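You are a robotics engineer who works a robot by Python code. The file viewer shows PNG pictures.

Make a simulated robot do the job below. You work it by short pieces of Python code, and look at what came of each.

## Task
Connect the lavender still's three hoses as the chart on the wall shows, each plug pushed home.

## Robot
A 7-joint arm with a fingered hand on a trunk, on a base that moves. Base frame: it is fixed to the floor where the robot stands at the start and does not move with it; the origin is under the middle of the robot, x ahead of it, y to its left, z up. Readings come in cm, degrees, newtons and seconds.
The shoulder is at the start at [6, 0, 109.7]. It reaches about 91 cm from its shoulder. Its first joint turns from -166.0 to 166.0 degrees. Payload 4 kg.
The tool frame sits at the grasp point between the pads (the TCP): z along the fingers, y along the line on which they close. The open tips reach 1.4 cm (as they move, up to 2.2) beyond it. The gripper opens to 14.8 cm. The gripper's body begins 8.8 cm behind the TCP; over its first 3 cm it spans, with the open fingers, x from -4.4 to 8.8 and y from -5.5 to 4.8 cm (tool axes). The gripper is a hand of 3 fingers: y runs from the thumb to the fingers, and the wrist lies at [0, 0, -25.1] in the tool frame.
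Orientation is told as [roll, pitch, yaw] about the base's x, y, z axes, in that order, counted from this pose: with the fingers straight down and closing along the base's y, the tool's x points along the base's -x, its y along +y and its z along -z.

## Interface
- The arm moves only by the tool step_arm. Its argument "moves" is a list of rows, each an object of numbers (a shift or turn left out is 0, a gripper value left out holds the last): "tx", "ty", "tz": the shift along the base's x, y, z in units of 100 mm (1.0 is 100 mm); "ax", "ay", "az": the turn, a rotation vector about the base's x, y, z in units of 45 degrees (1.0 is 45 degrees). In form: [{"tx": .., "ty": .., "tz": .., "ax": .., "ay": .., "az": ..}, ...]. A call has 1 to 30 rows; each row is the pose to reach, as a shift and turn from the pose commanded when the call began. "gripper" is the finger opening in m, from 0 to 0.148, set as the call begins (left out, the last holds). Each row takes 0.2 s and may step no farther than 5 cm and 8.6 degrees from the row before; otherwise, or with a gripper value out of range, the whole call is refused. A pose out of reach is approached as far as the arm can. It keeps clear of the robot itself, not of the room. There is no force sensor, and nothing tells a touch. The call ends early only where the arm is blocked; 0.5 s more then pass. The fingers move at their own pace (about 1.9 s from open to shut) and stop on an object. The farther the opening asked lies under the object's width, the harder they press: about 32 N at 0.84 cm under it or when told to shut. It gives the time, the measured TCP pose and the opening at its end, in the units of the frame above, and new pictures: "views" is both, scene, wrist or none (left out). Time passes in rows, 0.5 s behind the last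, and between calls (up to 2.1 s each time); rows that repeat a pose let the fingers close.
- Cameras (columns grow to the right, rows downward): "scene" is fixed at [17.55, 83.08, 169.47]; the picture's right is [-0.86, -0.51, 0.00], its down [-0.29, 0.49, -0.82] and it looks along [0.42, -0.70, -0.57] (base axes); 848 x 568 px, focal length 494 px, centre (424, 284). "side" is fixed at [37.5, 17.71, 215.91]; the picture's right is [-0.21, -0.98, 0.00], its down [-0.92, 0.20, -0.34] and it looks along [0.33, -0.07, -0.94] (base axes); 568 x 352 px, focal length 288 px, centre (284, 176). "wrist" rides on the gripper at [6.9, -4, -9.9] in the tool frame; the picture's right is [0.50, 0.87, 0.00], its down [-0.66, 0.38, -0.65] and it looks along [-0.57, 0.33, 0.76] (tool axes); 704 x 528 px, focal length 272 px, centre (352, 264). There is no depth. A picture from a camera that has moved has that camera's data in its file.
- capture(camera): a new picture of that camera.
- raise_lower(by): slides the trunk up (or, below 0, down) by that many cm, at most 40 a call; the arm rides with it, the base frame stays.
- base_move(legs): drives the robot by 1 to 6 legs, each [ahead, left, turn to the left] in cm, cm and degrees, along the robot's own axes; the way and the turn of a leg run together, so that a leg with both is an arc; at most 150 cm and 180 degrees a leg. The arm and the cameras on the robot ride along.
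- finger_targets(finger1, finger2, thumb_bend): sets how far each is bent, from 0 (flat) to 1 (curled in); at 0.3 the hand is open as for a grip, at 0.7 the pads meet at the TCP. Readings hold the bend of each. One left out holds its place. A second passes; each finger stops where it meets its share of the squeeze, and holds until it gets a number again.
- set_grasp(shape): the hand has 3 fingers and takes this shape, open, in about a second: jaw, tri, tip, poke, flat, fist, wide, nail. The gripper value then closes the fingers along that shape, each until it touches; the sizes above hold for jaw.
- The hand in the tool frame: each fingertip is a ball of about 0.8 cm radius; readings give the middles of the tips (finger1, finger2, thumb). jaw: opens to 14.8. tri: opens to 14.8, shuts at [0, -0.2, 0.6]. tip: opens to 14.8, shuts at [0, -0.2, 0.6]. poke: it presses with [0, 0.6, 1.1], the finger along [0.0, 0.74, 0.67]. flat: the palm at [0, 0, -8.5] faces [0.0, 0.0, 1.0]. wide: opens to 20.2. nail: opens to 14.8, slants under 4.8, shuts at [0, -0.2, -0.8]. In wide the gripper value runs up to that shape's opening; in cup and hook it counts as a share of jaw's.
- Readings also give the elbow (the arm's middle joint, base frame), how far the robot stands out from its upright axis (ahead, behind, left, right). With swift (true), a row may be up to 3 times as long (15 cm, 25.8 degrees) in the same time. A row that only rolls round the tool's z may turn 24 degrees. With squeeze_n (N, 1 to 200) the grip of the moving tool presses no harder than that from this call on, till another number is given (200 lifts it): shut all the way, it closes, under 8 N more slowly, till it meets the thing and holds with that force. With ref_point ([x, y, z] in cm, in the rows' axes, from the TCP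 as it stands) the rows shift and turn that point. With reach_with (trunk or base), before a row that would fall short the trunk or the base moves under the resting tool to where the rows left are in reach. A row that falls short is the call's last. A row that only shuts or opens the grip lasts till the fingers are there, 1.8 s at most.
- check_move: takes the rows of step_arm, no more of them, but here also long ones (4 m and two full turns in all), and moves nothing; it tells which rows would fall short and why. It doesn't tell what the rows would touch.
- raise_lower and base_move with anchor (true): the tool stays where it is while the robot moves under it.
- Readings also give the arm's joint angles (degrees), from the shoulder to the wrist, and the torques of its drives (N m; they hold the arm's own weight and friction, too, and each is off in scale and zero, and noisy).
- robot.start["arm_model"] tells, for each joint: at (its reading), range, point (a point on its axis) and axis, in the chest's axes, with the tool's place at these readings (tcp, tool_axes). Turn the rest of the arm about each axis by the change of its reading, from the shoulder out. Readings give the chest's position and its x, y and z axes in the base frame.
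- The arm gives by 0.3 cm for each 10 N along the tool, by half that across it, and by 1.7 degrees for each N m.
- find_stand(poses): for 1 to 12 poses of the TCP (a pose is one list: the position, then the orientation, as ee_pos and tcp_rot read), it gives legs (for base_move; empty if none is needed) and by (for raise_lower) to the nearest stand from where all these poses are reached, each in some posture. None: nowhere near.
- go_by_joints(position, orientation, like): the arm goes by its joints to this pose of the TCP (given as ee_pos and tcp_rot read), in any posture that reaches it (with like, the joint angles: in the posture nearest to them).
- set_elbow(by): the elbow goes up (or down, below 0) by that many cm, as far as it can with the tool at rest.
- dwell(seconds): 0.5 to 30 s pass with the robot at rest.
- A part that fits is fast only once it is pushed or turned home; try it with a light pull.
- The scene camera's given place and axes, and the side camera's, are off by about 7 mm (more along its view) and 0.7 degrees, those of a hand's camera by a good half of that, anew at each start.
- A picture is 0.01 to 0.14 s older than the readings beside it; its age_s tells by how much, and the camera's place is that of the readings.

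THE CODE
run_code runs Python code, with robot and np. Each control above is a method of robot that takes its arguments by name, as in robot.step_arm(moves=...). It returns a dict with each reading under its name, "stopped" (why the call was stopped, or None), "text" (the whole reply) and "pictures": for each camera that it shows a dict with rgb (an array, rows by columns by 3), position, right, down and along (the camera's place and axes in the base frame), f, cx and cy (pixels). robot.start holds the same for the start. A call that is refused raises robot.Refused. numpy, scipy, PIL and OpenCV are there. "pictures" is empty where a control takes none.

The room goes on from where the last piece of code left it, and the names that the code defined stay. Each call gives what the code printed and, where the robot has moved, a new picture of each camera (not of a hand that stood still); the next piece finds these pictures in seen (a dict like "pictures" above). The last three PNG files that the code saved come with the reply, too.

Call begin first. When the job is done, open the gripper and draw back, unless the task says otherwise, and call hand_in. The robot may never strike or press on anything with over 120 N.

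Request:
begin()

```text
The code runs in /workdir/runs/start0.
time: 0.0
ee_pos: [37.7, -11.98, 135.04]
tcp_rot: [-0.1, 0.0, 0.1]
gripper_width: 14.82
shape: jaw
bend: [0.3, 0.3, 0.3]
fingertips: [[7.03, 4.01, 0.55], [-7.07, 4.11, 0.62], [-0.06, -8.19, 0.59]]
joint angles: [4.1, 4.5, -18.6, 60.5, 1.5, 115.2, -112.1]
joint torques: [-1.03, -7.6, -0.49, -6.75, -0.23, -0.16, 0.08]
elbow: [12.09, -1.5, 142.75]
trunk travel left (down, up): [-53.2, 5.8]
robot x, y, heading: [0.19, 0.02, 0.1]
stands out: [46.0, 28.5, 32.9, 26.1]
chest position: [0.08, 0.03, 109.65]
chest axes: [[1.0, 0.0, 0.0], [0.0, 1.0, 0.0], [0.0, 0.0, 1.0]]
at 0 s; pictures: scene, wrist, side
```

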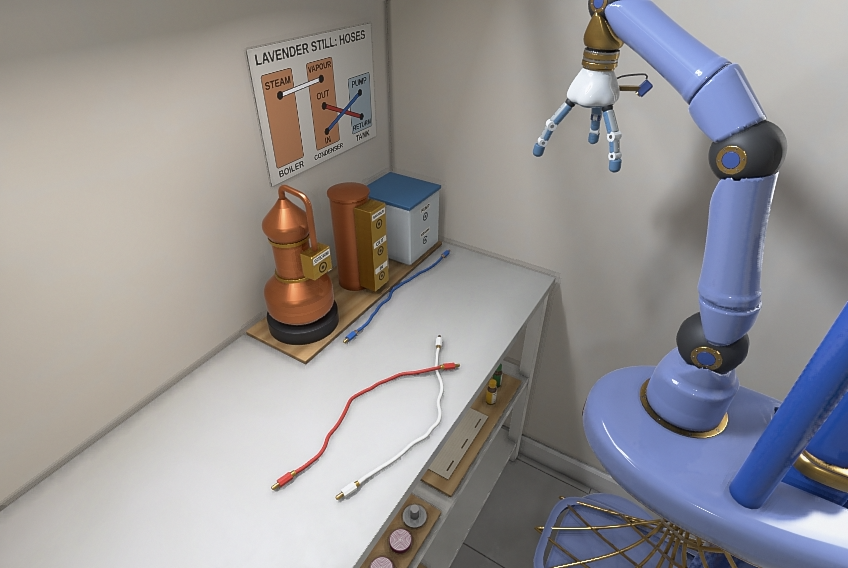

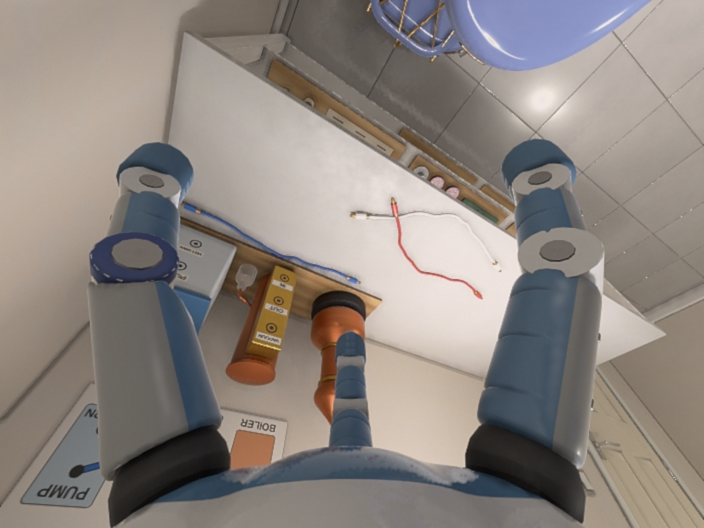

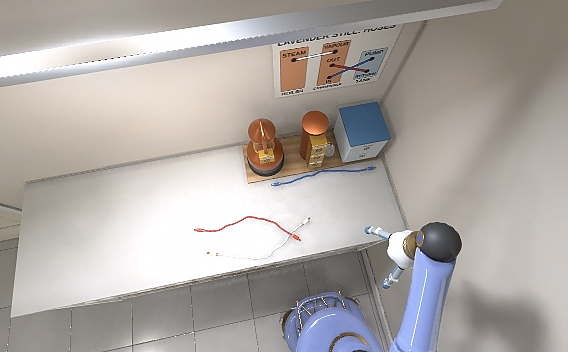

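```python
import numpy as np, cv2
from PIL import Image
print(robot.start.keys())
print(robot.start['arm_model'])
P=robot.start['pictures']
for k,v in P.items():
    print(k,{a:b for a,b in v.items() if a!='rgb'})
def crop(p,x0,y0,x1,y1,s,name):
    im=Image.fromarray(p['rgb'] if isinstance(p,dict) else p).crop((x0,y0,x1,y1))
    im=im.resize((int((x1-x0)*s),int((y1-y0)*s)),Image.LANCZOS); im.save(name)
crop(P['scene'],230,10,470,200,4,'a.png')
crop(P['scene'],240,160,480,370,4,'b.png')
crop(P['scene'],250,320,490,520,4,'c.png')
```

```text
dict_keys(['stopped', 'text', 'time', 'ee_pos', 'tcp_rot', 'gripper_width', 'shape', 'bend', 'fingertips', 'joint angles', 'joint torques', 'elbow', 'trunk travel left (down, up)', 'robot x, y, heading', 'stands out', 'chest position', 'chest axes', 'pictures', 'arm_model'])
{'at': [4.11, 4.52, -18.6, 60.48, 1.53, 115.16, -112.06], 'range': [[-164.0, 164.0], [-84.0, 118.0], [-147.0, 147.0], [2.0, 147.0], [-164.0, 164.0], [-115.0, 115.0], [-172.0, 172.0]], 'point': [[6.0, 0.0, -16.17], [6.0, 0.0, 0.02], [6.79, -0.06, 10.09], [12.0, -1.61, 33.3], [19.28, -4.43, 41.01], [37.72, -11.88, 50.39], [37.73, -11.89, 43.39]], 'axis': [[0.0, 0.0, -1.0], [0.0717, 0.9974, 0.0], [0.0786, -0.0057, 0.9969], [0.3851, 0.9225, -0.0251], [0.8389, -0.3386, 0.4262], [0.3747, 0.9271, -0.001], [0.0007, -0.0013, -1.0]], 'slides': [False, False, False, False, False, False, False], 'tcp': [37.74, -11.91, 25.32], 'tool_axes': [[-1.0, -0.0009, -0.0007], [-0.0009, 1.0, -0.0013], [0.0007, -0.0013, -1.0]]}
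scene {'position': array([ 17.55,  83.08, 169.47]), 'right': array([-0.8581, -0.5134,  0.    ]), 'down': array([-0.2945,  0.4922, -0.8192]), 'along': array([ 0.4206, -0.703 , -0.5735]), 'f': 493.7, 'cx': 424.0, 'cy': 284.0, 'age_s': 0.077}
wrist {'position': array([ 30.99, -15.96, 144.86]), 'right': array([-5.009e-01,  8.655e-01, -1.000e-04]), 'down': array([0.6555, 0.3794, 0.653 ]), 'along': array([ 0.5651,  0.3271, -0.7573]), 'f': 271.6, 'cx': 352.0, 'cy': 264.0, 'age_s': 0.022}
side {'position': array([ 37.5 ,  17.71, 215.91]), 'right': array([-0.2134, -0.977 ,  0.    ]), 'down': array([-0.9185,  0.2006, -0.3408]), 'along': array([ 0.3329, -0.0727, -0.9402]), 'f': 287.5, 'cx': 284.0, 'cy': 176.0, 'age_s': 0.072}
at 0 s; pictures: a.png, b.png, c.png
```

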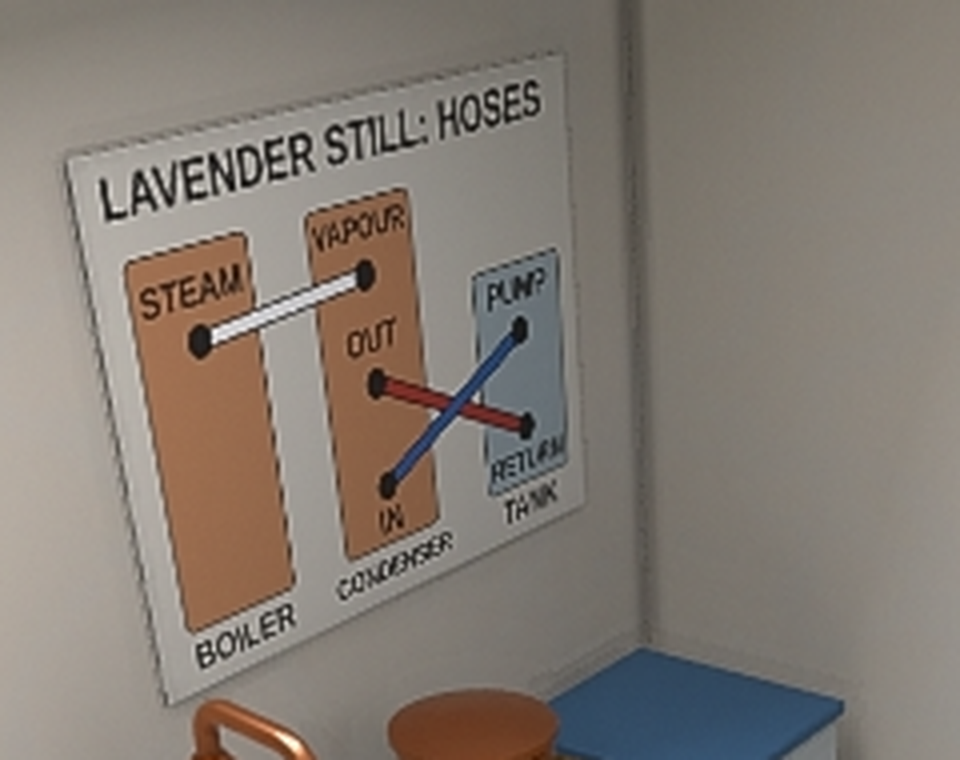

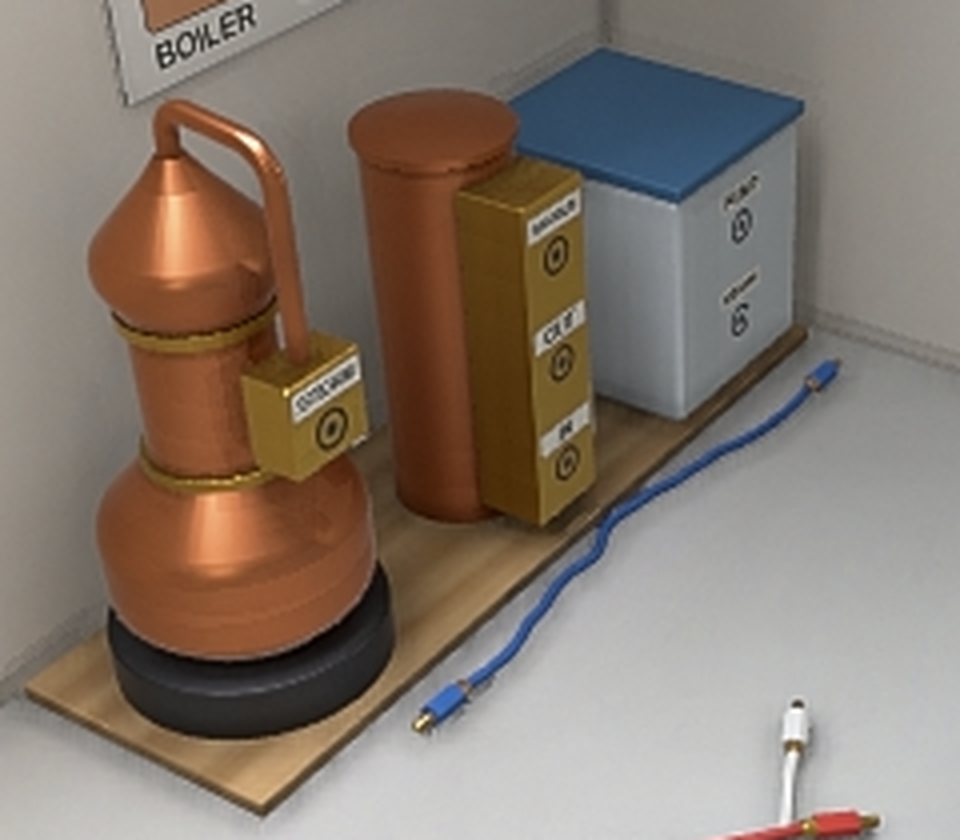

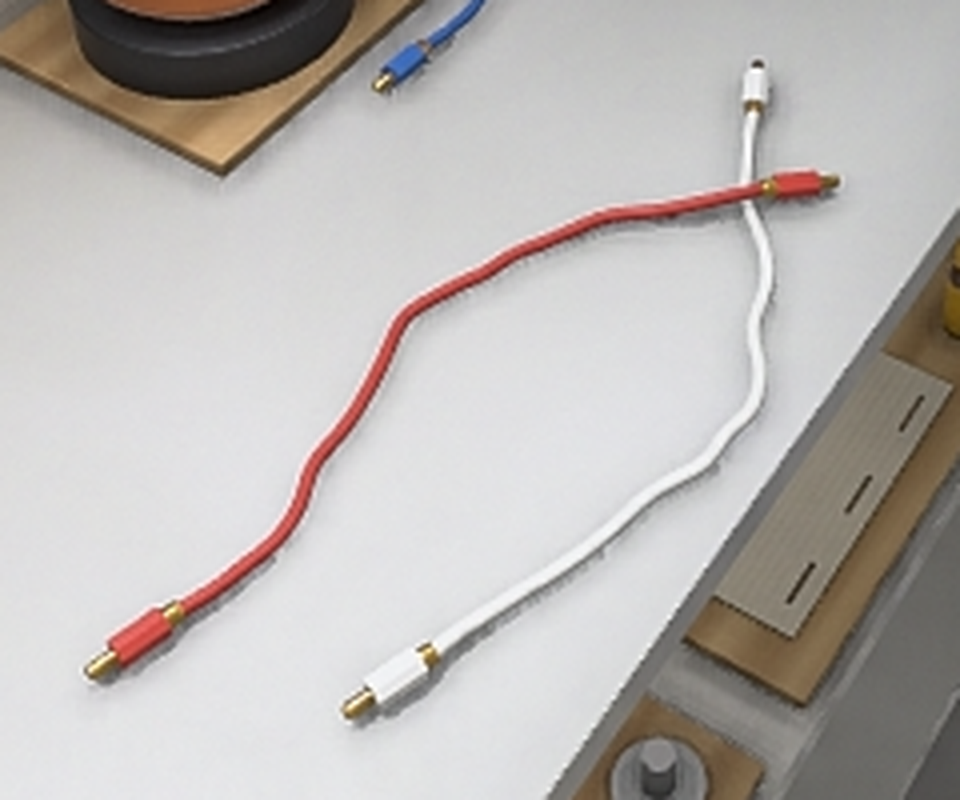

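```python
def ray(p,u,v):
    d=p['along']+p['right']*(u-p['cx'])/p['f']+p['down']*(v-p['cy'])/p['f']
    return np.array(p['position'],float), d/np.linalg.norm(d)
def tri(*obs):
    A=np.zeros((3,3));b=np.zeros(3);R=[]
    for p,u,v in obs:
        o,d=ray(p,u,v);M=np.eye(3)-np.outer(d,d);A+=M;b+=M@o;R.append((o,M))
    x=np.linalg.solve(A,b)
    return x,[round(float(np.linalg.norm(M@(x-o))),2) for o,M in R]
def proj(p,x):
    d=np.array(x,float)-p['position'];z=d@p['along']
    return np.array([p['cx']+p['f']*(d@p['right'])/z,p['cy']+p['f']*(d@p['down'])/z])
def onz(p,u,v,z):
    o,d=ray(p,u,v);return o+d*(z-o[2])/d[2]
np.set_printoptions(precision=2,suppress=True)
S,W,D=P['scene'],P['wrist'],P['side']
for n,a,b,c in [('red tipL',(273,488),(481,298),(194,230)),('red tipR',(459,365),(393,198),(300,240)),('white L',(337,498),(500,270),(207,253)),('whiteR',(439,336),(351,215),(310,218)),('blue L',(345,342),(361,282),(272,185)),('board corner',(306,362),(382,299),(248,183)),('table corner',(556,277),(185,32),(411,232))]:
    print(n,tri((S,*a),(W,*b),(D,*c)),tri((S,*a),(D,*c)))
for n,a,b in [('vap',(379,224),(271,327)),('out',(380,251),(279,300)),('in',(382,275),(285,278)),('ret',(425,240),(196,243))]:
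    print(n,tri((S,*a),(W,*b)))
crop(W,160,180,520,400,3,'a.png')
crop(D,180,90,420,280,4,'b.png')
```

```text
red tipL (array([67.05, 52.31, 86.89]), [1.13, 0.85, 0.42]) (array([66.85, 52.42, 88.43]), [0.58, 0.58])
red tipR (array([52.46,  7.19, 87.61]), [1.02, 0.8, 0.26]) (array([52.64,  7.57, 88.48]), [0.56, 0.56])
white L (array([55.83, 47.82, 86.85]), [1.12, 0.88, 0.4]) (array([55.82, 48.01, 88.32]), [0.56, 0.56])
whiteR (array([61.14,  0.83, 87.84]), [1.24, 0.82, 0.46]) (array([61.35,  1.06, 88.52]), [0.81, 0.81])
blue L (array([79.89, 14.67, 87.64]), [1.28, 1.15, 0.45]) (array([80.23, 14.61, 88.25]), [0.75, 0.75])
board corner (array([83.42, 25.01, 87.32]), [1.4, 1.23, 0.21]) (array([83.23, 25.33, 88.93]), [0.63, 0.63])
table corner (array([ 45.22, -40.08,  87.89]), [0.71, 1.24, 1.26]) (array([ 45.73, -41.78,  86.81]), [0.59, 0.59])
vap (array([ 83.95,  -6.59, 109.16]), [1.09, 1.09])
out (array([ 83.9 ,  -6.45, 101.25]), [1.15, 1.15])
in (array([83.64, -6.47, 93.76]), [1.15, 1.15])
ret (array([ 83.4 , -28.85,  93.71]), [1.15, 1.15])
at 0 s; pictures: a.png, b.png
```

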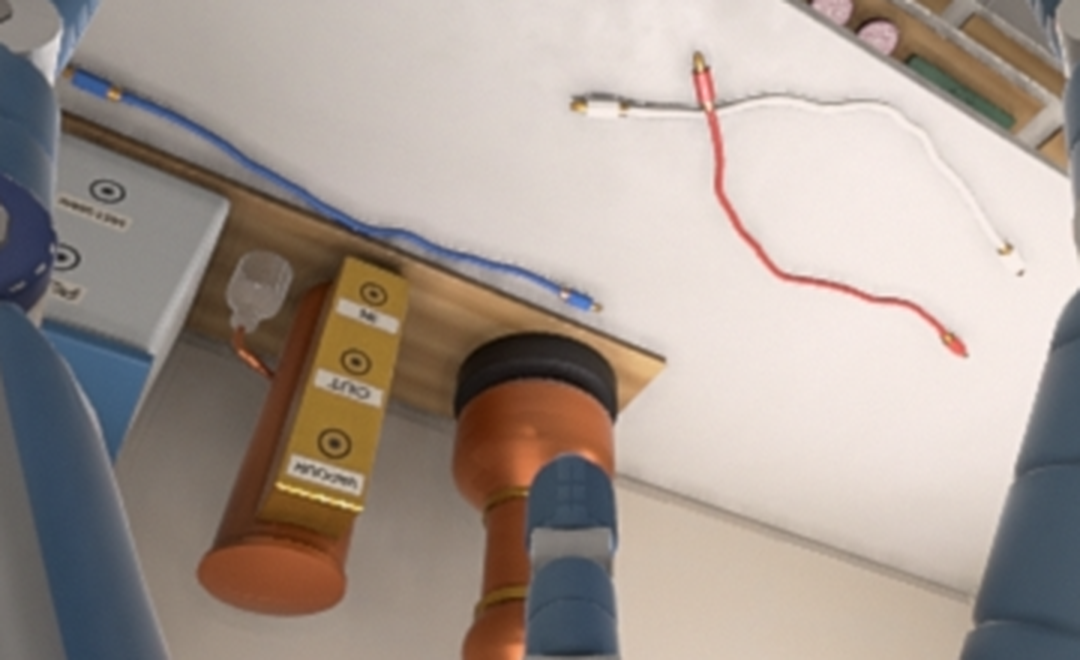

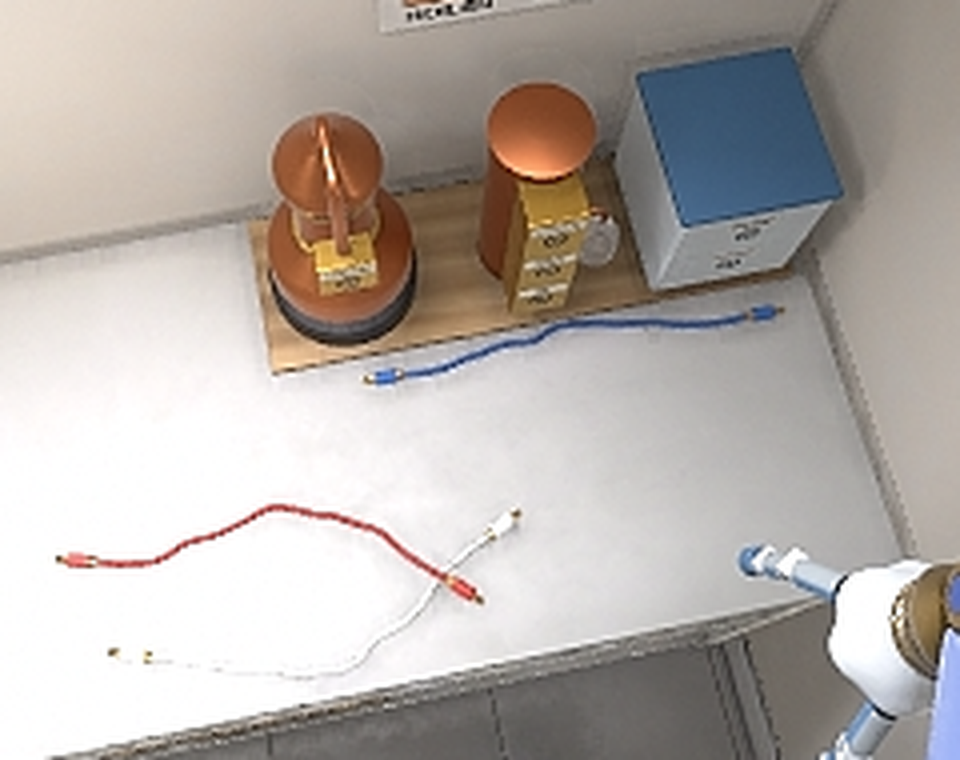

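```python
from scipy.spatial.transform import Rotation as Rot
R0=np.diag([-1.,1,-1])
def rpy2R(r): return Rot.from_euler('xyz',r,degrees=True).as_matrix()@R0
def R2rpy(R): return Rot.from_matrix(R@R0).as_euler('xyz',degrees=True)
st={'last':robot.start,'p':np.array(robot.start['ee_pos'],float),'R':rpy2R(robot.start['tcp_rot'])}
def show(r,keys=('ee_pos','tcp_rot','gripper_width','bend','fingertips','joint angles','stopped')):
    print(' | '.join(f"{k}: {r.get(k)}" for k in keys))
def grip(w,n=1,**kw):
    r=robot.step_arm(moves=[{}]*n if False else [{'tx':0}]*n,gripper=w,**kw); st['last']=r; return r
for sh in ['jaw','nail','tip']:
    r=robot.set_grasp(shape=sh)
    for w in [0.06,0.04,0.025,0.012,0.0]:
        r=grip(w,3)
        print(sh,w,r['gripper_width'],r['bend'],r['fingertips'])
        if w==0.025:
            globals()['im_'+sh]=(robot.capture(camera='scene')['pictures']['scene'],robot.capture(camera='wrist')['pictures']['wrist'])
print(r['text'])
ims=[]
for sh in ['jaw','nail','tip']:
    a=Image.fromarray(globals()['im_'+sh][0]['rgb']).crop((540,40,670,190)).resize((520,600),Image.LANCZOS); ims.append(np.array(a))
Image.fromarray(np.hstack(ims)).save('a.png')
Image.fromarray(np.hstack([globals()['im_'+sh][1]['rgb'] for sh in ['jaw','nail']])).save('b.png')
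```

```text
jaw 0.06 5.99 [0.54, 0.54, 0.54] [[3.22, 1.96, 0.49], [-3.15, 1.92, 0.48], [0.04, -3.76, 0.64]]
jaw 0.04 4.15 [0.59, 0.59, 0.59] [[2.38, 1.45, 0.62], [-2.38, 1.41, 0.62], [-0.02, -2.78, 0.64]]
jaw 0.025 2.46 [0.63, 0.63, 0.64] [[1.85, 0.99, 0.63], [-1.78, 1.02, 0.6], [-0.01, -2.03, 0.56]]
jaw 0.012 1.24 [0.67, 0.67, 0.67] [[1.17, 0.73, 0.54], [-1.24, 0.66, 0.43], [0.04, -1.38, 0.64]]
jaw 0.0 0.0 [0.71, 0.71, 0.7] [[0.49, 0.44, 0.65], [-0.48, 0.41, 0.61], [0.0, -0.35, 0.63]]
nail 0.06 5.94 [0.55, 0.55, 0.46] [[3.24, 1.89, -0.07], [-3.32, 1.93, -0.06], [-0.02, -3.64, -0.21]]
nail 0.04 3.79 [0.64, 0.64, 0.52] [[2.42, 1.35, -0.75], [-2.39, 1.49, -0.76], [0.06, -2.86, -0.83]]
nail 0.025 2.42 [0.69, 0.69, 0.57] [[1.63, 1.02, -0.76], [-1.66, 1.0, -0.81], [0.0, -2.03, -0.87]]
nail 0.012 1.18 [0.72, 0.72, 0.6] [[1.21, 0.71, -0.85], [-1.14, 0.78, -0.86], [0.03, -1.34, -0.76]]
nail 0.0 0.01 [0.75, 0.75, 0.84] [[0.44, 0.45, -0.85], [-0.47, 0.37, -0.87], [-0.06, -0.54, -0.89]]
tip 0.06 5.92 [0.54, 0.54, 0.54] [[3.31, 1.9, 0.57], [-3.23, 1.93, 0.58], [0.01, -3.85, 0.61]]
tip 0.04 3.96 [0.59, 0.59, 0.59] [[2.34, 1.39, 0.63], [-2.38, 1.31, 0.54], [-0.08, -2.73, 0.63]]
tip 0.025 2.55 [0.64, 0.64, 0.63] [[1.7, 0.87, 0.51], [-1.56, 0.98, 0.45], [-0.01, -2.03, 0.54]]
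tip 0.012 1.19 [0.67, 0.67, 0.67] [[1.24, 0.72, 0.55], [-1.2, 0.73, 0.64], [0.0, -1.41, 0.64]]
tip 0.0 0.02 [0.71, 0.71, 0.7] [[0.41, 0.39, 0.56], [-0.5, 0.33, 0.61], [-0.01, -0.56, 0.47]]
time: 27.9
ee_pos: [37.7, -11.98, 135.04]
tcp_rot: [-0.1, 0.0, 0.1]
gripper_width: 0.02
shape: tip
bend: [0.71, 0.71, 0.7]
fingertips: [[0.41, 0.39, 0.56], [-0.5, 0.33, 0.61], [-0.01, -0.56, 0.47]]
joint angles: [4.1, 4.5, -18.6, 60.5, 1.5, 115.2, -112.1]
joint torques: [-0.92, -7.55, -0.64, -6.63, -0.25, -0.16, 0.05]
elbow: [12.09, -1.5, 142.75]
joints allow a turn about the tool's z of: [280.0, -60.0]
trunk travel left (down, up): [-53.2, 5.8]
robot x, y, heading: [0.19, 0.02, 0.1]
stands out: [42.9, 28.5, 32.9, 26.1]
chest position: [0.08, 0.03, 109.65]
chest axes: [[1.0, 0.0, 0.0], [0.0, 1.0, 0.0], [0.0, 0.0, 1.0]]
at 28 s; pictures: scene, wrist, side, a.png, b.png
```

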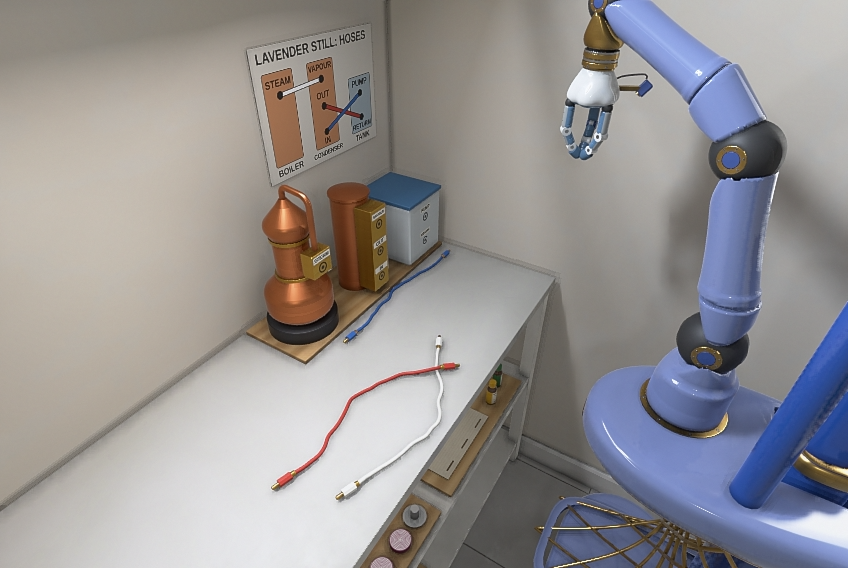

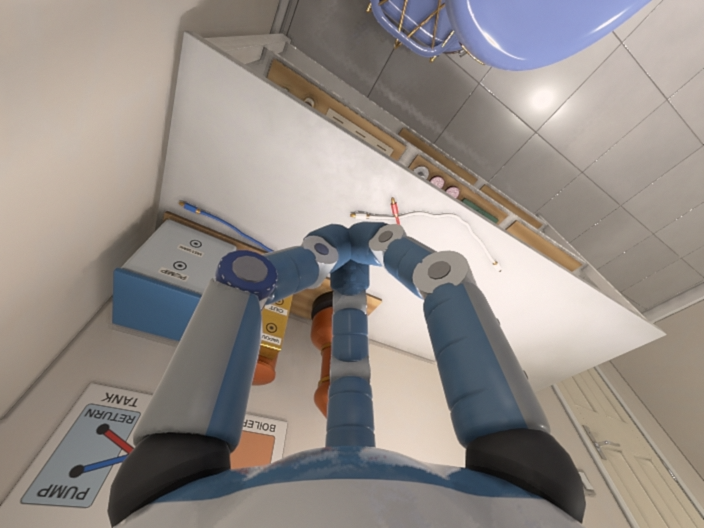

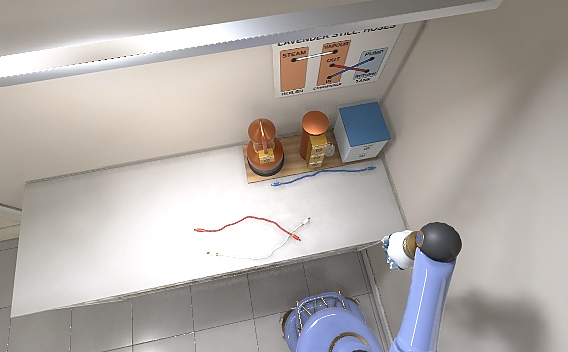

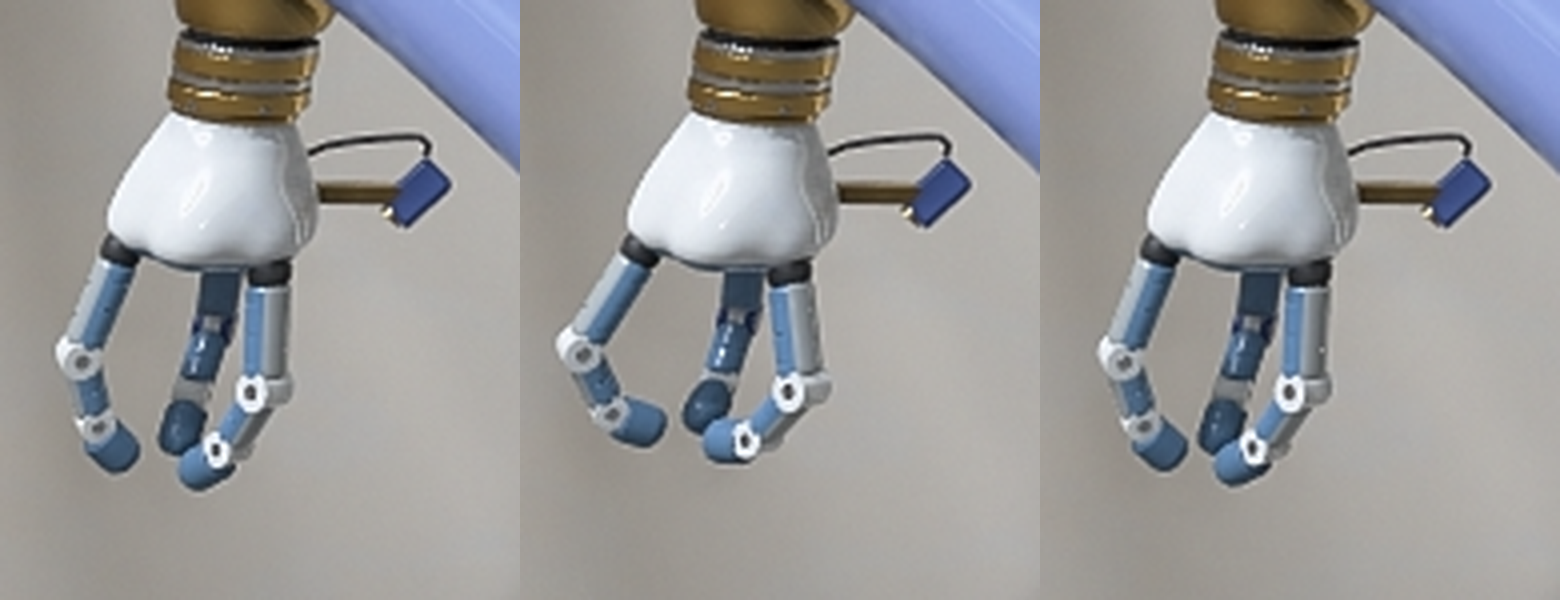

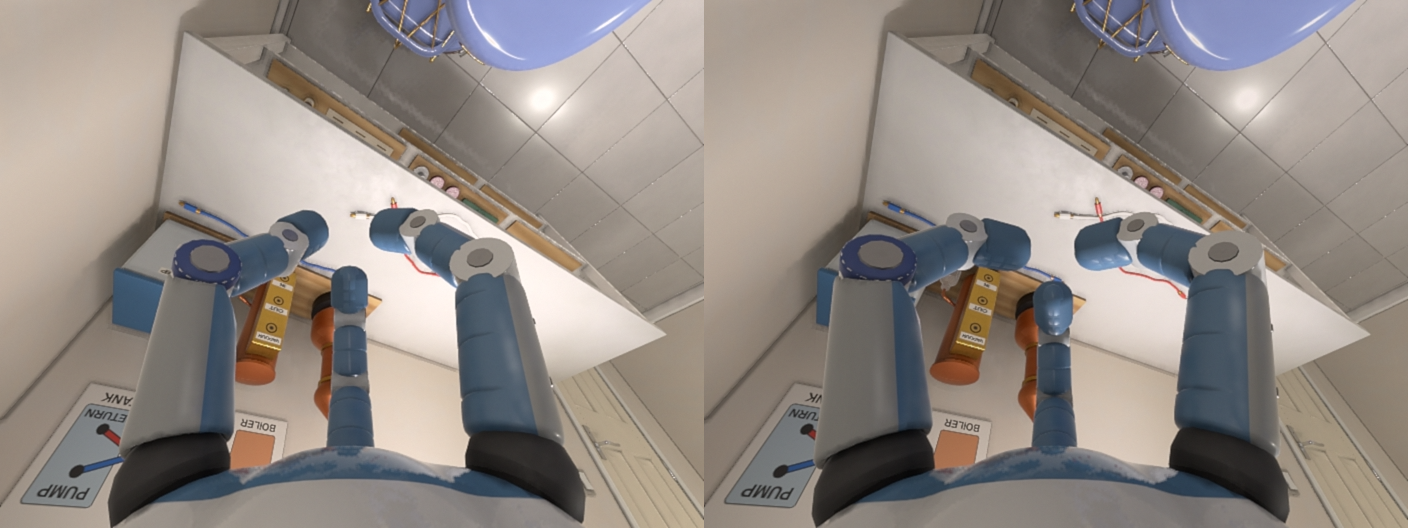

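```python
print('table edge',onz(S,556,277,87),onz(S,345,567,87),onz(D,411,232,87),onz(D,10,318,87),onz(W,185,32,87),onz(W,666,335,87))
print('back corner',onz(S,446,240,87),onz(D,381,155,87),onz(W,161,215,87))
print('base front',[onz(D,318,293,z) for z in (10,20,30)])
print('plat front',tri((S,590,395),(W,520,70)))
print('leg foot',tri((S,514,459),(W,290,40)), onz(S,514,459,0), onz(W,290,40,0))
print('blue R',onz(S,450,251,87.7),onz(D,375,168,87.7),onz(W,180,203,87.7))
print('steam',tri((S,323,267),(D,267,160)))
print('pump',tri((S,425,216),(W,181,265),(D,367,149)))
crop(D,250,200,500,352,4,'a.png')
crop(S,400,330,848,568,2.5,'b.png')
```

```text
table edge [ 46.22 -41.27  87.  ] [48.31 56.3  87.  ] [ 45.15 -41.87  87.  ] [ 47.11 129.06  87.  ] [ 44.77 -39.24  87.  ] [ 46.51 124.76  87.  ]
back corner [ 84.88 -43.76  87.  ] [ 83.69 -41.02  87.  ] [ 83.83 -39.1   87.  ]
base front [array([24.88, -2.64, 10.  ]), array([25.49, -1.65, 20.  ]), array([26.11, -0.66, 30.  ])]
plat front (array([23.19,  8.06, 95.38]), [0.82, 0.82])
leg foot (array([ 47.02, -35.68,   4.66]), [1.01, 1.01]) [ 48.89 -38.96   0.  ] [ 46.51 -36.46   0.  ]
blue R [ 79.83 -37.18  87.7 ] [ 77.57 -35.67  87.7 ] [ 77.48 -35.32  87.7 ]
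steam (array([ 84.  ,  14.96, 109.12]), [0.55, 0.55])
pump (array([ 82.87, -28.76, 101.94]), [1.46, 1.12, 0.64])
at 28 s; pictures: a.png, b.png
```

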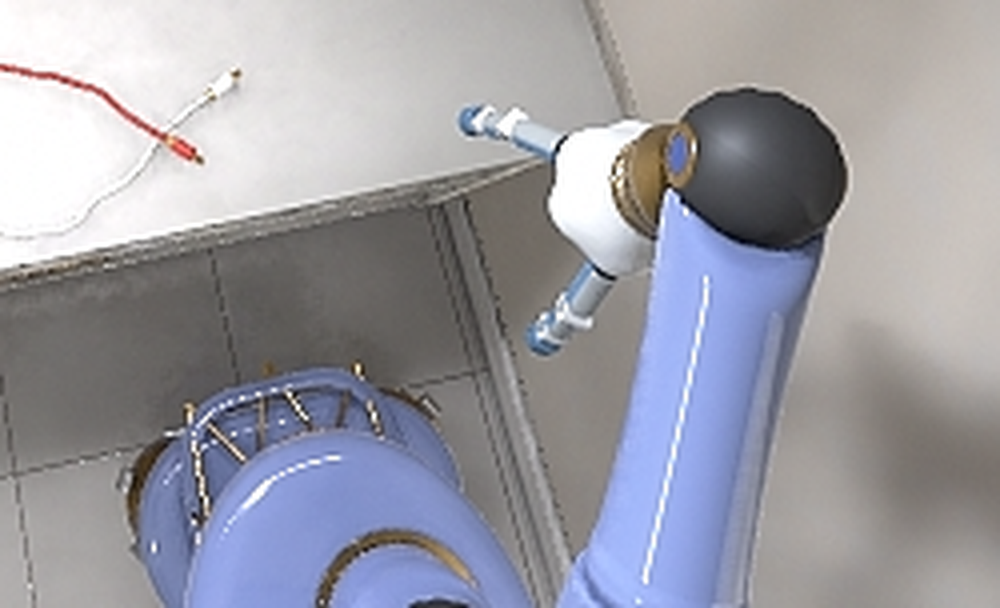

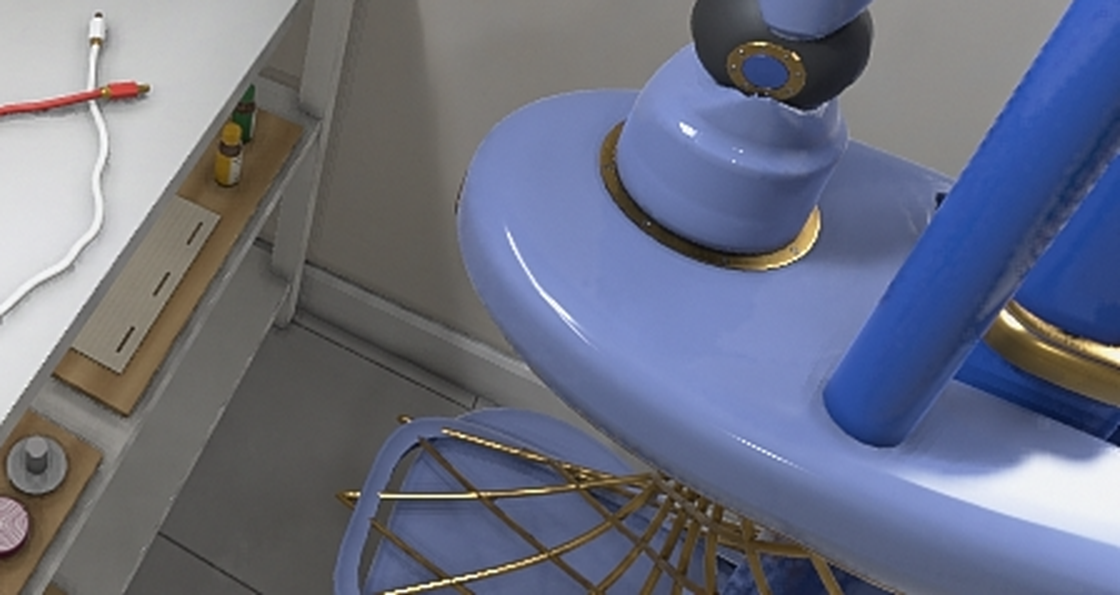

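```python
def sync(r):
    st['last']=r; st['p']=np.array(r['ee_pos'],float); st['R']=rpy2R(r['tcp_rot'])
def rows_to(p,R,step=3.0,astep=7.0,p0=None,Ra=None):
    pc,Rc=st['p'],st['R']
    p0=pc if p0 is None else p0; Ra=Rc if Ra is None else Ra
    rv=Rot.from_matrix(R@Ra.T).as_rotvec()
    n=int(max(1,np.ceil(np.linalg.norm(p-p0)/step-1e-9),np.ceil(np.degrees(np.linalg.norm(rv))/astep-1e-9)))
    out=[]
    for i in range(1,n+1):
        out.append((p0+(p-p0)*i/n, Rot.from_rotvec(rv*i/n).as_matrix()@Ra))
    return out
def mkrow(p,R):
    d=(p-st['p'])/10; a=np.degrees(Rot.from_matrix(R@st['R'].T).as_rotvec())/45
    return dict(tx=float(d[0]),ty=float(d[1]),tz=float(d[2]),ax=float(a[0]),ay=float(a[1]),az=float(a[2]))
def run_poses(poses,hold=1,**kw):
    poses=list(poses)+[poses[-1]]*hold
    views=kw.pop('views',None)
    while poses:
        ch,poses=poses[:30],poses[30:]
        k=dict(kw)
        if views and not poses: k['views']=views
        r=robot.step_arm(moves=[mkrow(*q) for q in ch],**k)
        st['last']=r
        if r['stopped']:
            print('STOPPED',r['stopped'],r['text']); sync(r); return r
        st['p'],st['R']=ch[-1][0].copy(),ch[-1][1].copy()
        e=np.linalg.norm(np.array(r['ee_pos'])-st['p'])
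        if e>1.0:
            print('OFF',e,r['text']); sync(r); r['stopped']='off'; return r
    return r
def toR(o):
    if o is None: return st['R']
    o=np.array(o,float)
    return o if o.shape==(3,3) else rpy2R(o)
def move(p=None,o=None,step=3.0,astep=7.0,**kw):
    p=st['p'] if p is None else np.array(p,float)
    return run_poses(rows_to(p,toR(o),step,astep),**kw)
def check(p,o):
    r=robot.check_move(moves=[mkrow(np.array(p,float),toR(o))]); return r['text'] if 'text' in r else r
def cap(c='wrist'): return robot.capture(camera=c)['pictures'][c]
r=robot.base_move(legs=[[10,0,0]]); sync(r); print(r['text'])
for p in [(81,-6.5,94),(81,-28.8,94),(81,15,109),(81,-28.8,102)]:
    for pit in (-20,-35):
        print(p,pit,check(p,(0,pit,0)))
```

```text
time: 29.3
ee_pos: [47.58, -12.04, 134.98]
tcp_rot: [-0.1, -0.1, -0.1]
gripper_width: 0.02
shape: tip
bend: [0.71, 0.71, 0.7]
fingertips: [[0.41, 0.39, 0.56], [-0.5, 0.33, 0.61], [-0.01, -0.56, 0.47]]
joint angles: [4.1, 4.5, -18.6, 60.5, 1.5, 115.2, -112.1]
joint torques: [-1.16, -7.54, -0.56, -6.43, -0.19, -0.25, 0.09]
elbow: [21.91, -1.72, 142.83]
trunk travel left (down, up): [-53.2, 5.8]
robot x, y, heading: [10.04, -0.26, -0.1]
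stands out: [42.8, 31.9, 32.9, 26.1]
chest position: [9.92, -0.03, 109.52]
chest axes: [[1.0, -0.0033, 0.0005], [0.0033, 1.0, 0.0], [-0.0005, 0.0, 1.0]]
(81, -6.5, 94) -20 every row is in reach
fingertips at the last pose, as now bent (base frame): [[80.9, -6.2, 93.3], [81.8, -6.2, 93.6], [81.3, -7.0, 93.5]]
(81, -6.5, 94) -35 every row is in reach
fingertips at the last pose, as now bent (base frame): [[81.1, -6.2, 93.2], [81.9, -6.2, 93.8], [81.4, -7.0, 93.6]]
(81, -28.8, 94) -20 every row is in reach
fingertips at the last pose, as now bent (base frame): [[80.9, -28.5, 93.3], [81.8, -28.5, 93.6], [81.3, -29.3, 93.5]]
(81, -28.8, 94) -35 every row is in reach
fingertips at the last pose, as now bent (base frame): [[81.1, -28.5, 93.2], [81.9, -28.5, 93.8], [81.4, -29.3, 93.6]]
(81, 15, 109) -20 every row is in reach
fingertips at the last pose, as now bent (base frame): [[80.9, 15.3, 108.3], [81.8, 15.3, 108.6], [81.3, 14.5, 108.5]]
(81, 15, 109) -35 every row is in reach
fingertips at the last pose, as now bent (base frame): [[81.1, 15.3, 108.2], [81.9, 15.3, 108.8], [81.4, 14.5, 108.6]]
(81, -28.8, 102) -20 every row is in reach
fingertips at the last pose, as now bent (base frame): [[80.9, -28.5, 101.3], [81.8, -28.5, 101.6], [81.3, -29.3, 101.5]]
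(81, -28.8, 102) -35 every row is in reach
fingertips at the last pose, as now bent (base frame): [[81.1, -28.5, 101.2], [81.9, -28.5, 101.8], [81.4, -29.3, 101.6]]
at 29 s; pictures: scene, wrist, side
```

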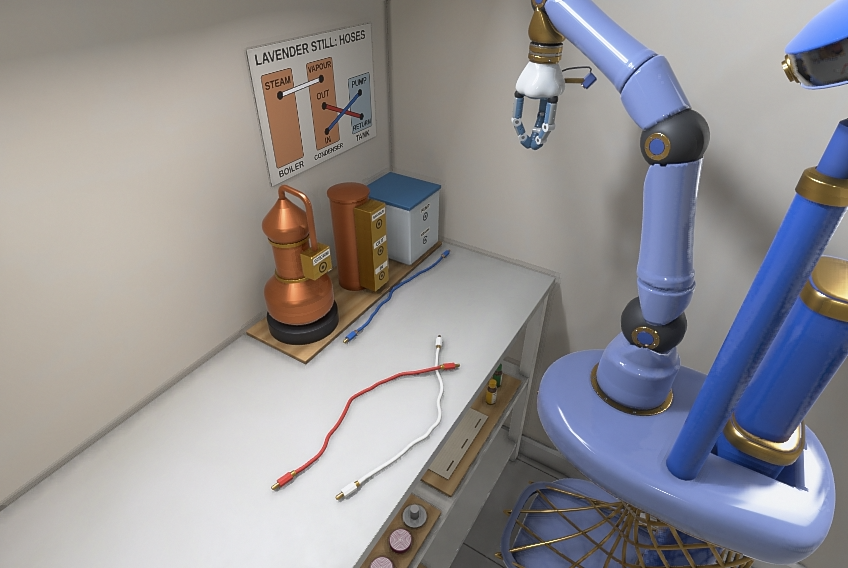

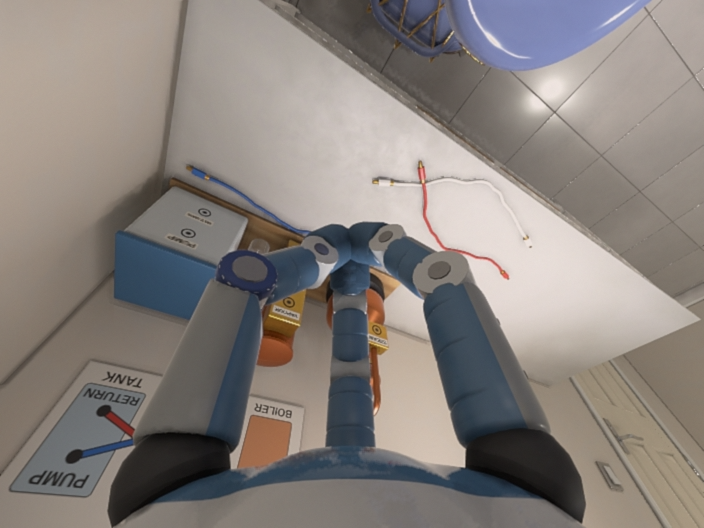

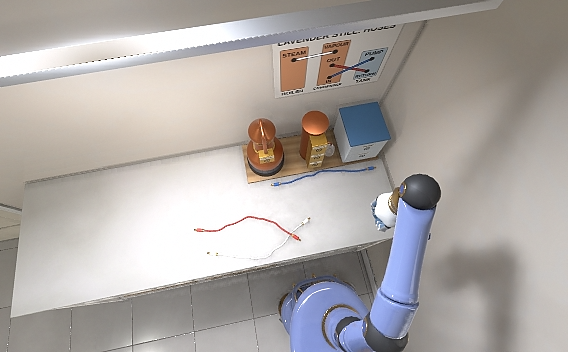

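```python
robot.set_grasp(shape='jaw')
views=[]
def snap(tag=''):
    r=robot.capture(camera='wrist'); p=dict(r['pictures']['wrist'])
    p['ee']=np.array(r.get('ee_pos',st['last']['ee_pos']),float); p['eR']=rpy2R(r.get('tcp_rot',st['last']['tcp_rot'])); p['tag']=tag
    p['cp']=st['p'].copy(); p['cR']=st['R'].copy(); p['tips']=r.get('fingertips',st['last']['fingertips'])
    views.append(p); return p
r=move((62,-8,112),(0,-20,0),gripper=0.148); show(r); print(r['elbow'])
snap()
r=move((72,-8,103),(0,-25,0)); show(r); print(r['elbow'])
snap()
Image.fromarray(views[0]['rgb']).rotate(180).resize((1408,1056),Image.LANCZOS).save('a.png')
Image.fromarray(views[1]['rgb']).rotate(180).resize((1408,1056),Image.LANCZOS).save('b.png')
for v in views: print(v['ee'],v['cp'],v['eR'].T@(v['position']-v['ee']))
```

```text
ee_pos: [62.2, -8.13, 112.09] | tcp_rot: [-0.2, -19.6, -0.2] | gripper_width: 14.73 | bend: [0.3, 0.3, 0.3] | fingertips: [[7.07, 4.08, 0.6], [-7.03, 4.14, 0.59], [0.03, -8.23, 0.69]] | joint angles: [-0.4, 5.7, -13.1, 103.5, 6.9, 51.8, -105.9] | stopped: None
[22.96, -1.0, 142.84]
ee_pos: [72.09, -8.03, 103.03] | tcp_rot: [0.1, -24.8, -0.1] | gripper_width: 14.73 | bend: [0.3, 0.3, 0.3] | fingertips: [[7.07, 4.08, 0.6], [-7.03, 4.14, 0.59], [0.03, -8.23, 0.69]] | joint angles: [2.2, 23.7, -9.6, 97.3, 14.2, 35.6, -110.3] | stopped: None
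[32.84, -1.49, 139.24]
[ 62.2   -8.13 112.09] [ 62.  -8. 112.] [ 6.76 -3.95 -9.97]
[ 72.09  -8.03 103.03] [ 72.  -8. 103.] [ 6.84 -3.88 -9.89]
at 34 s; pictures: scene, wrist, side, a.png, b.png
```

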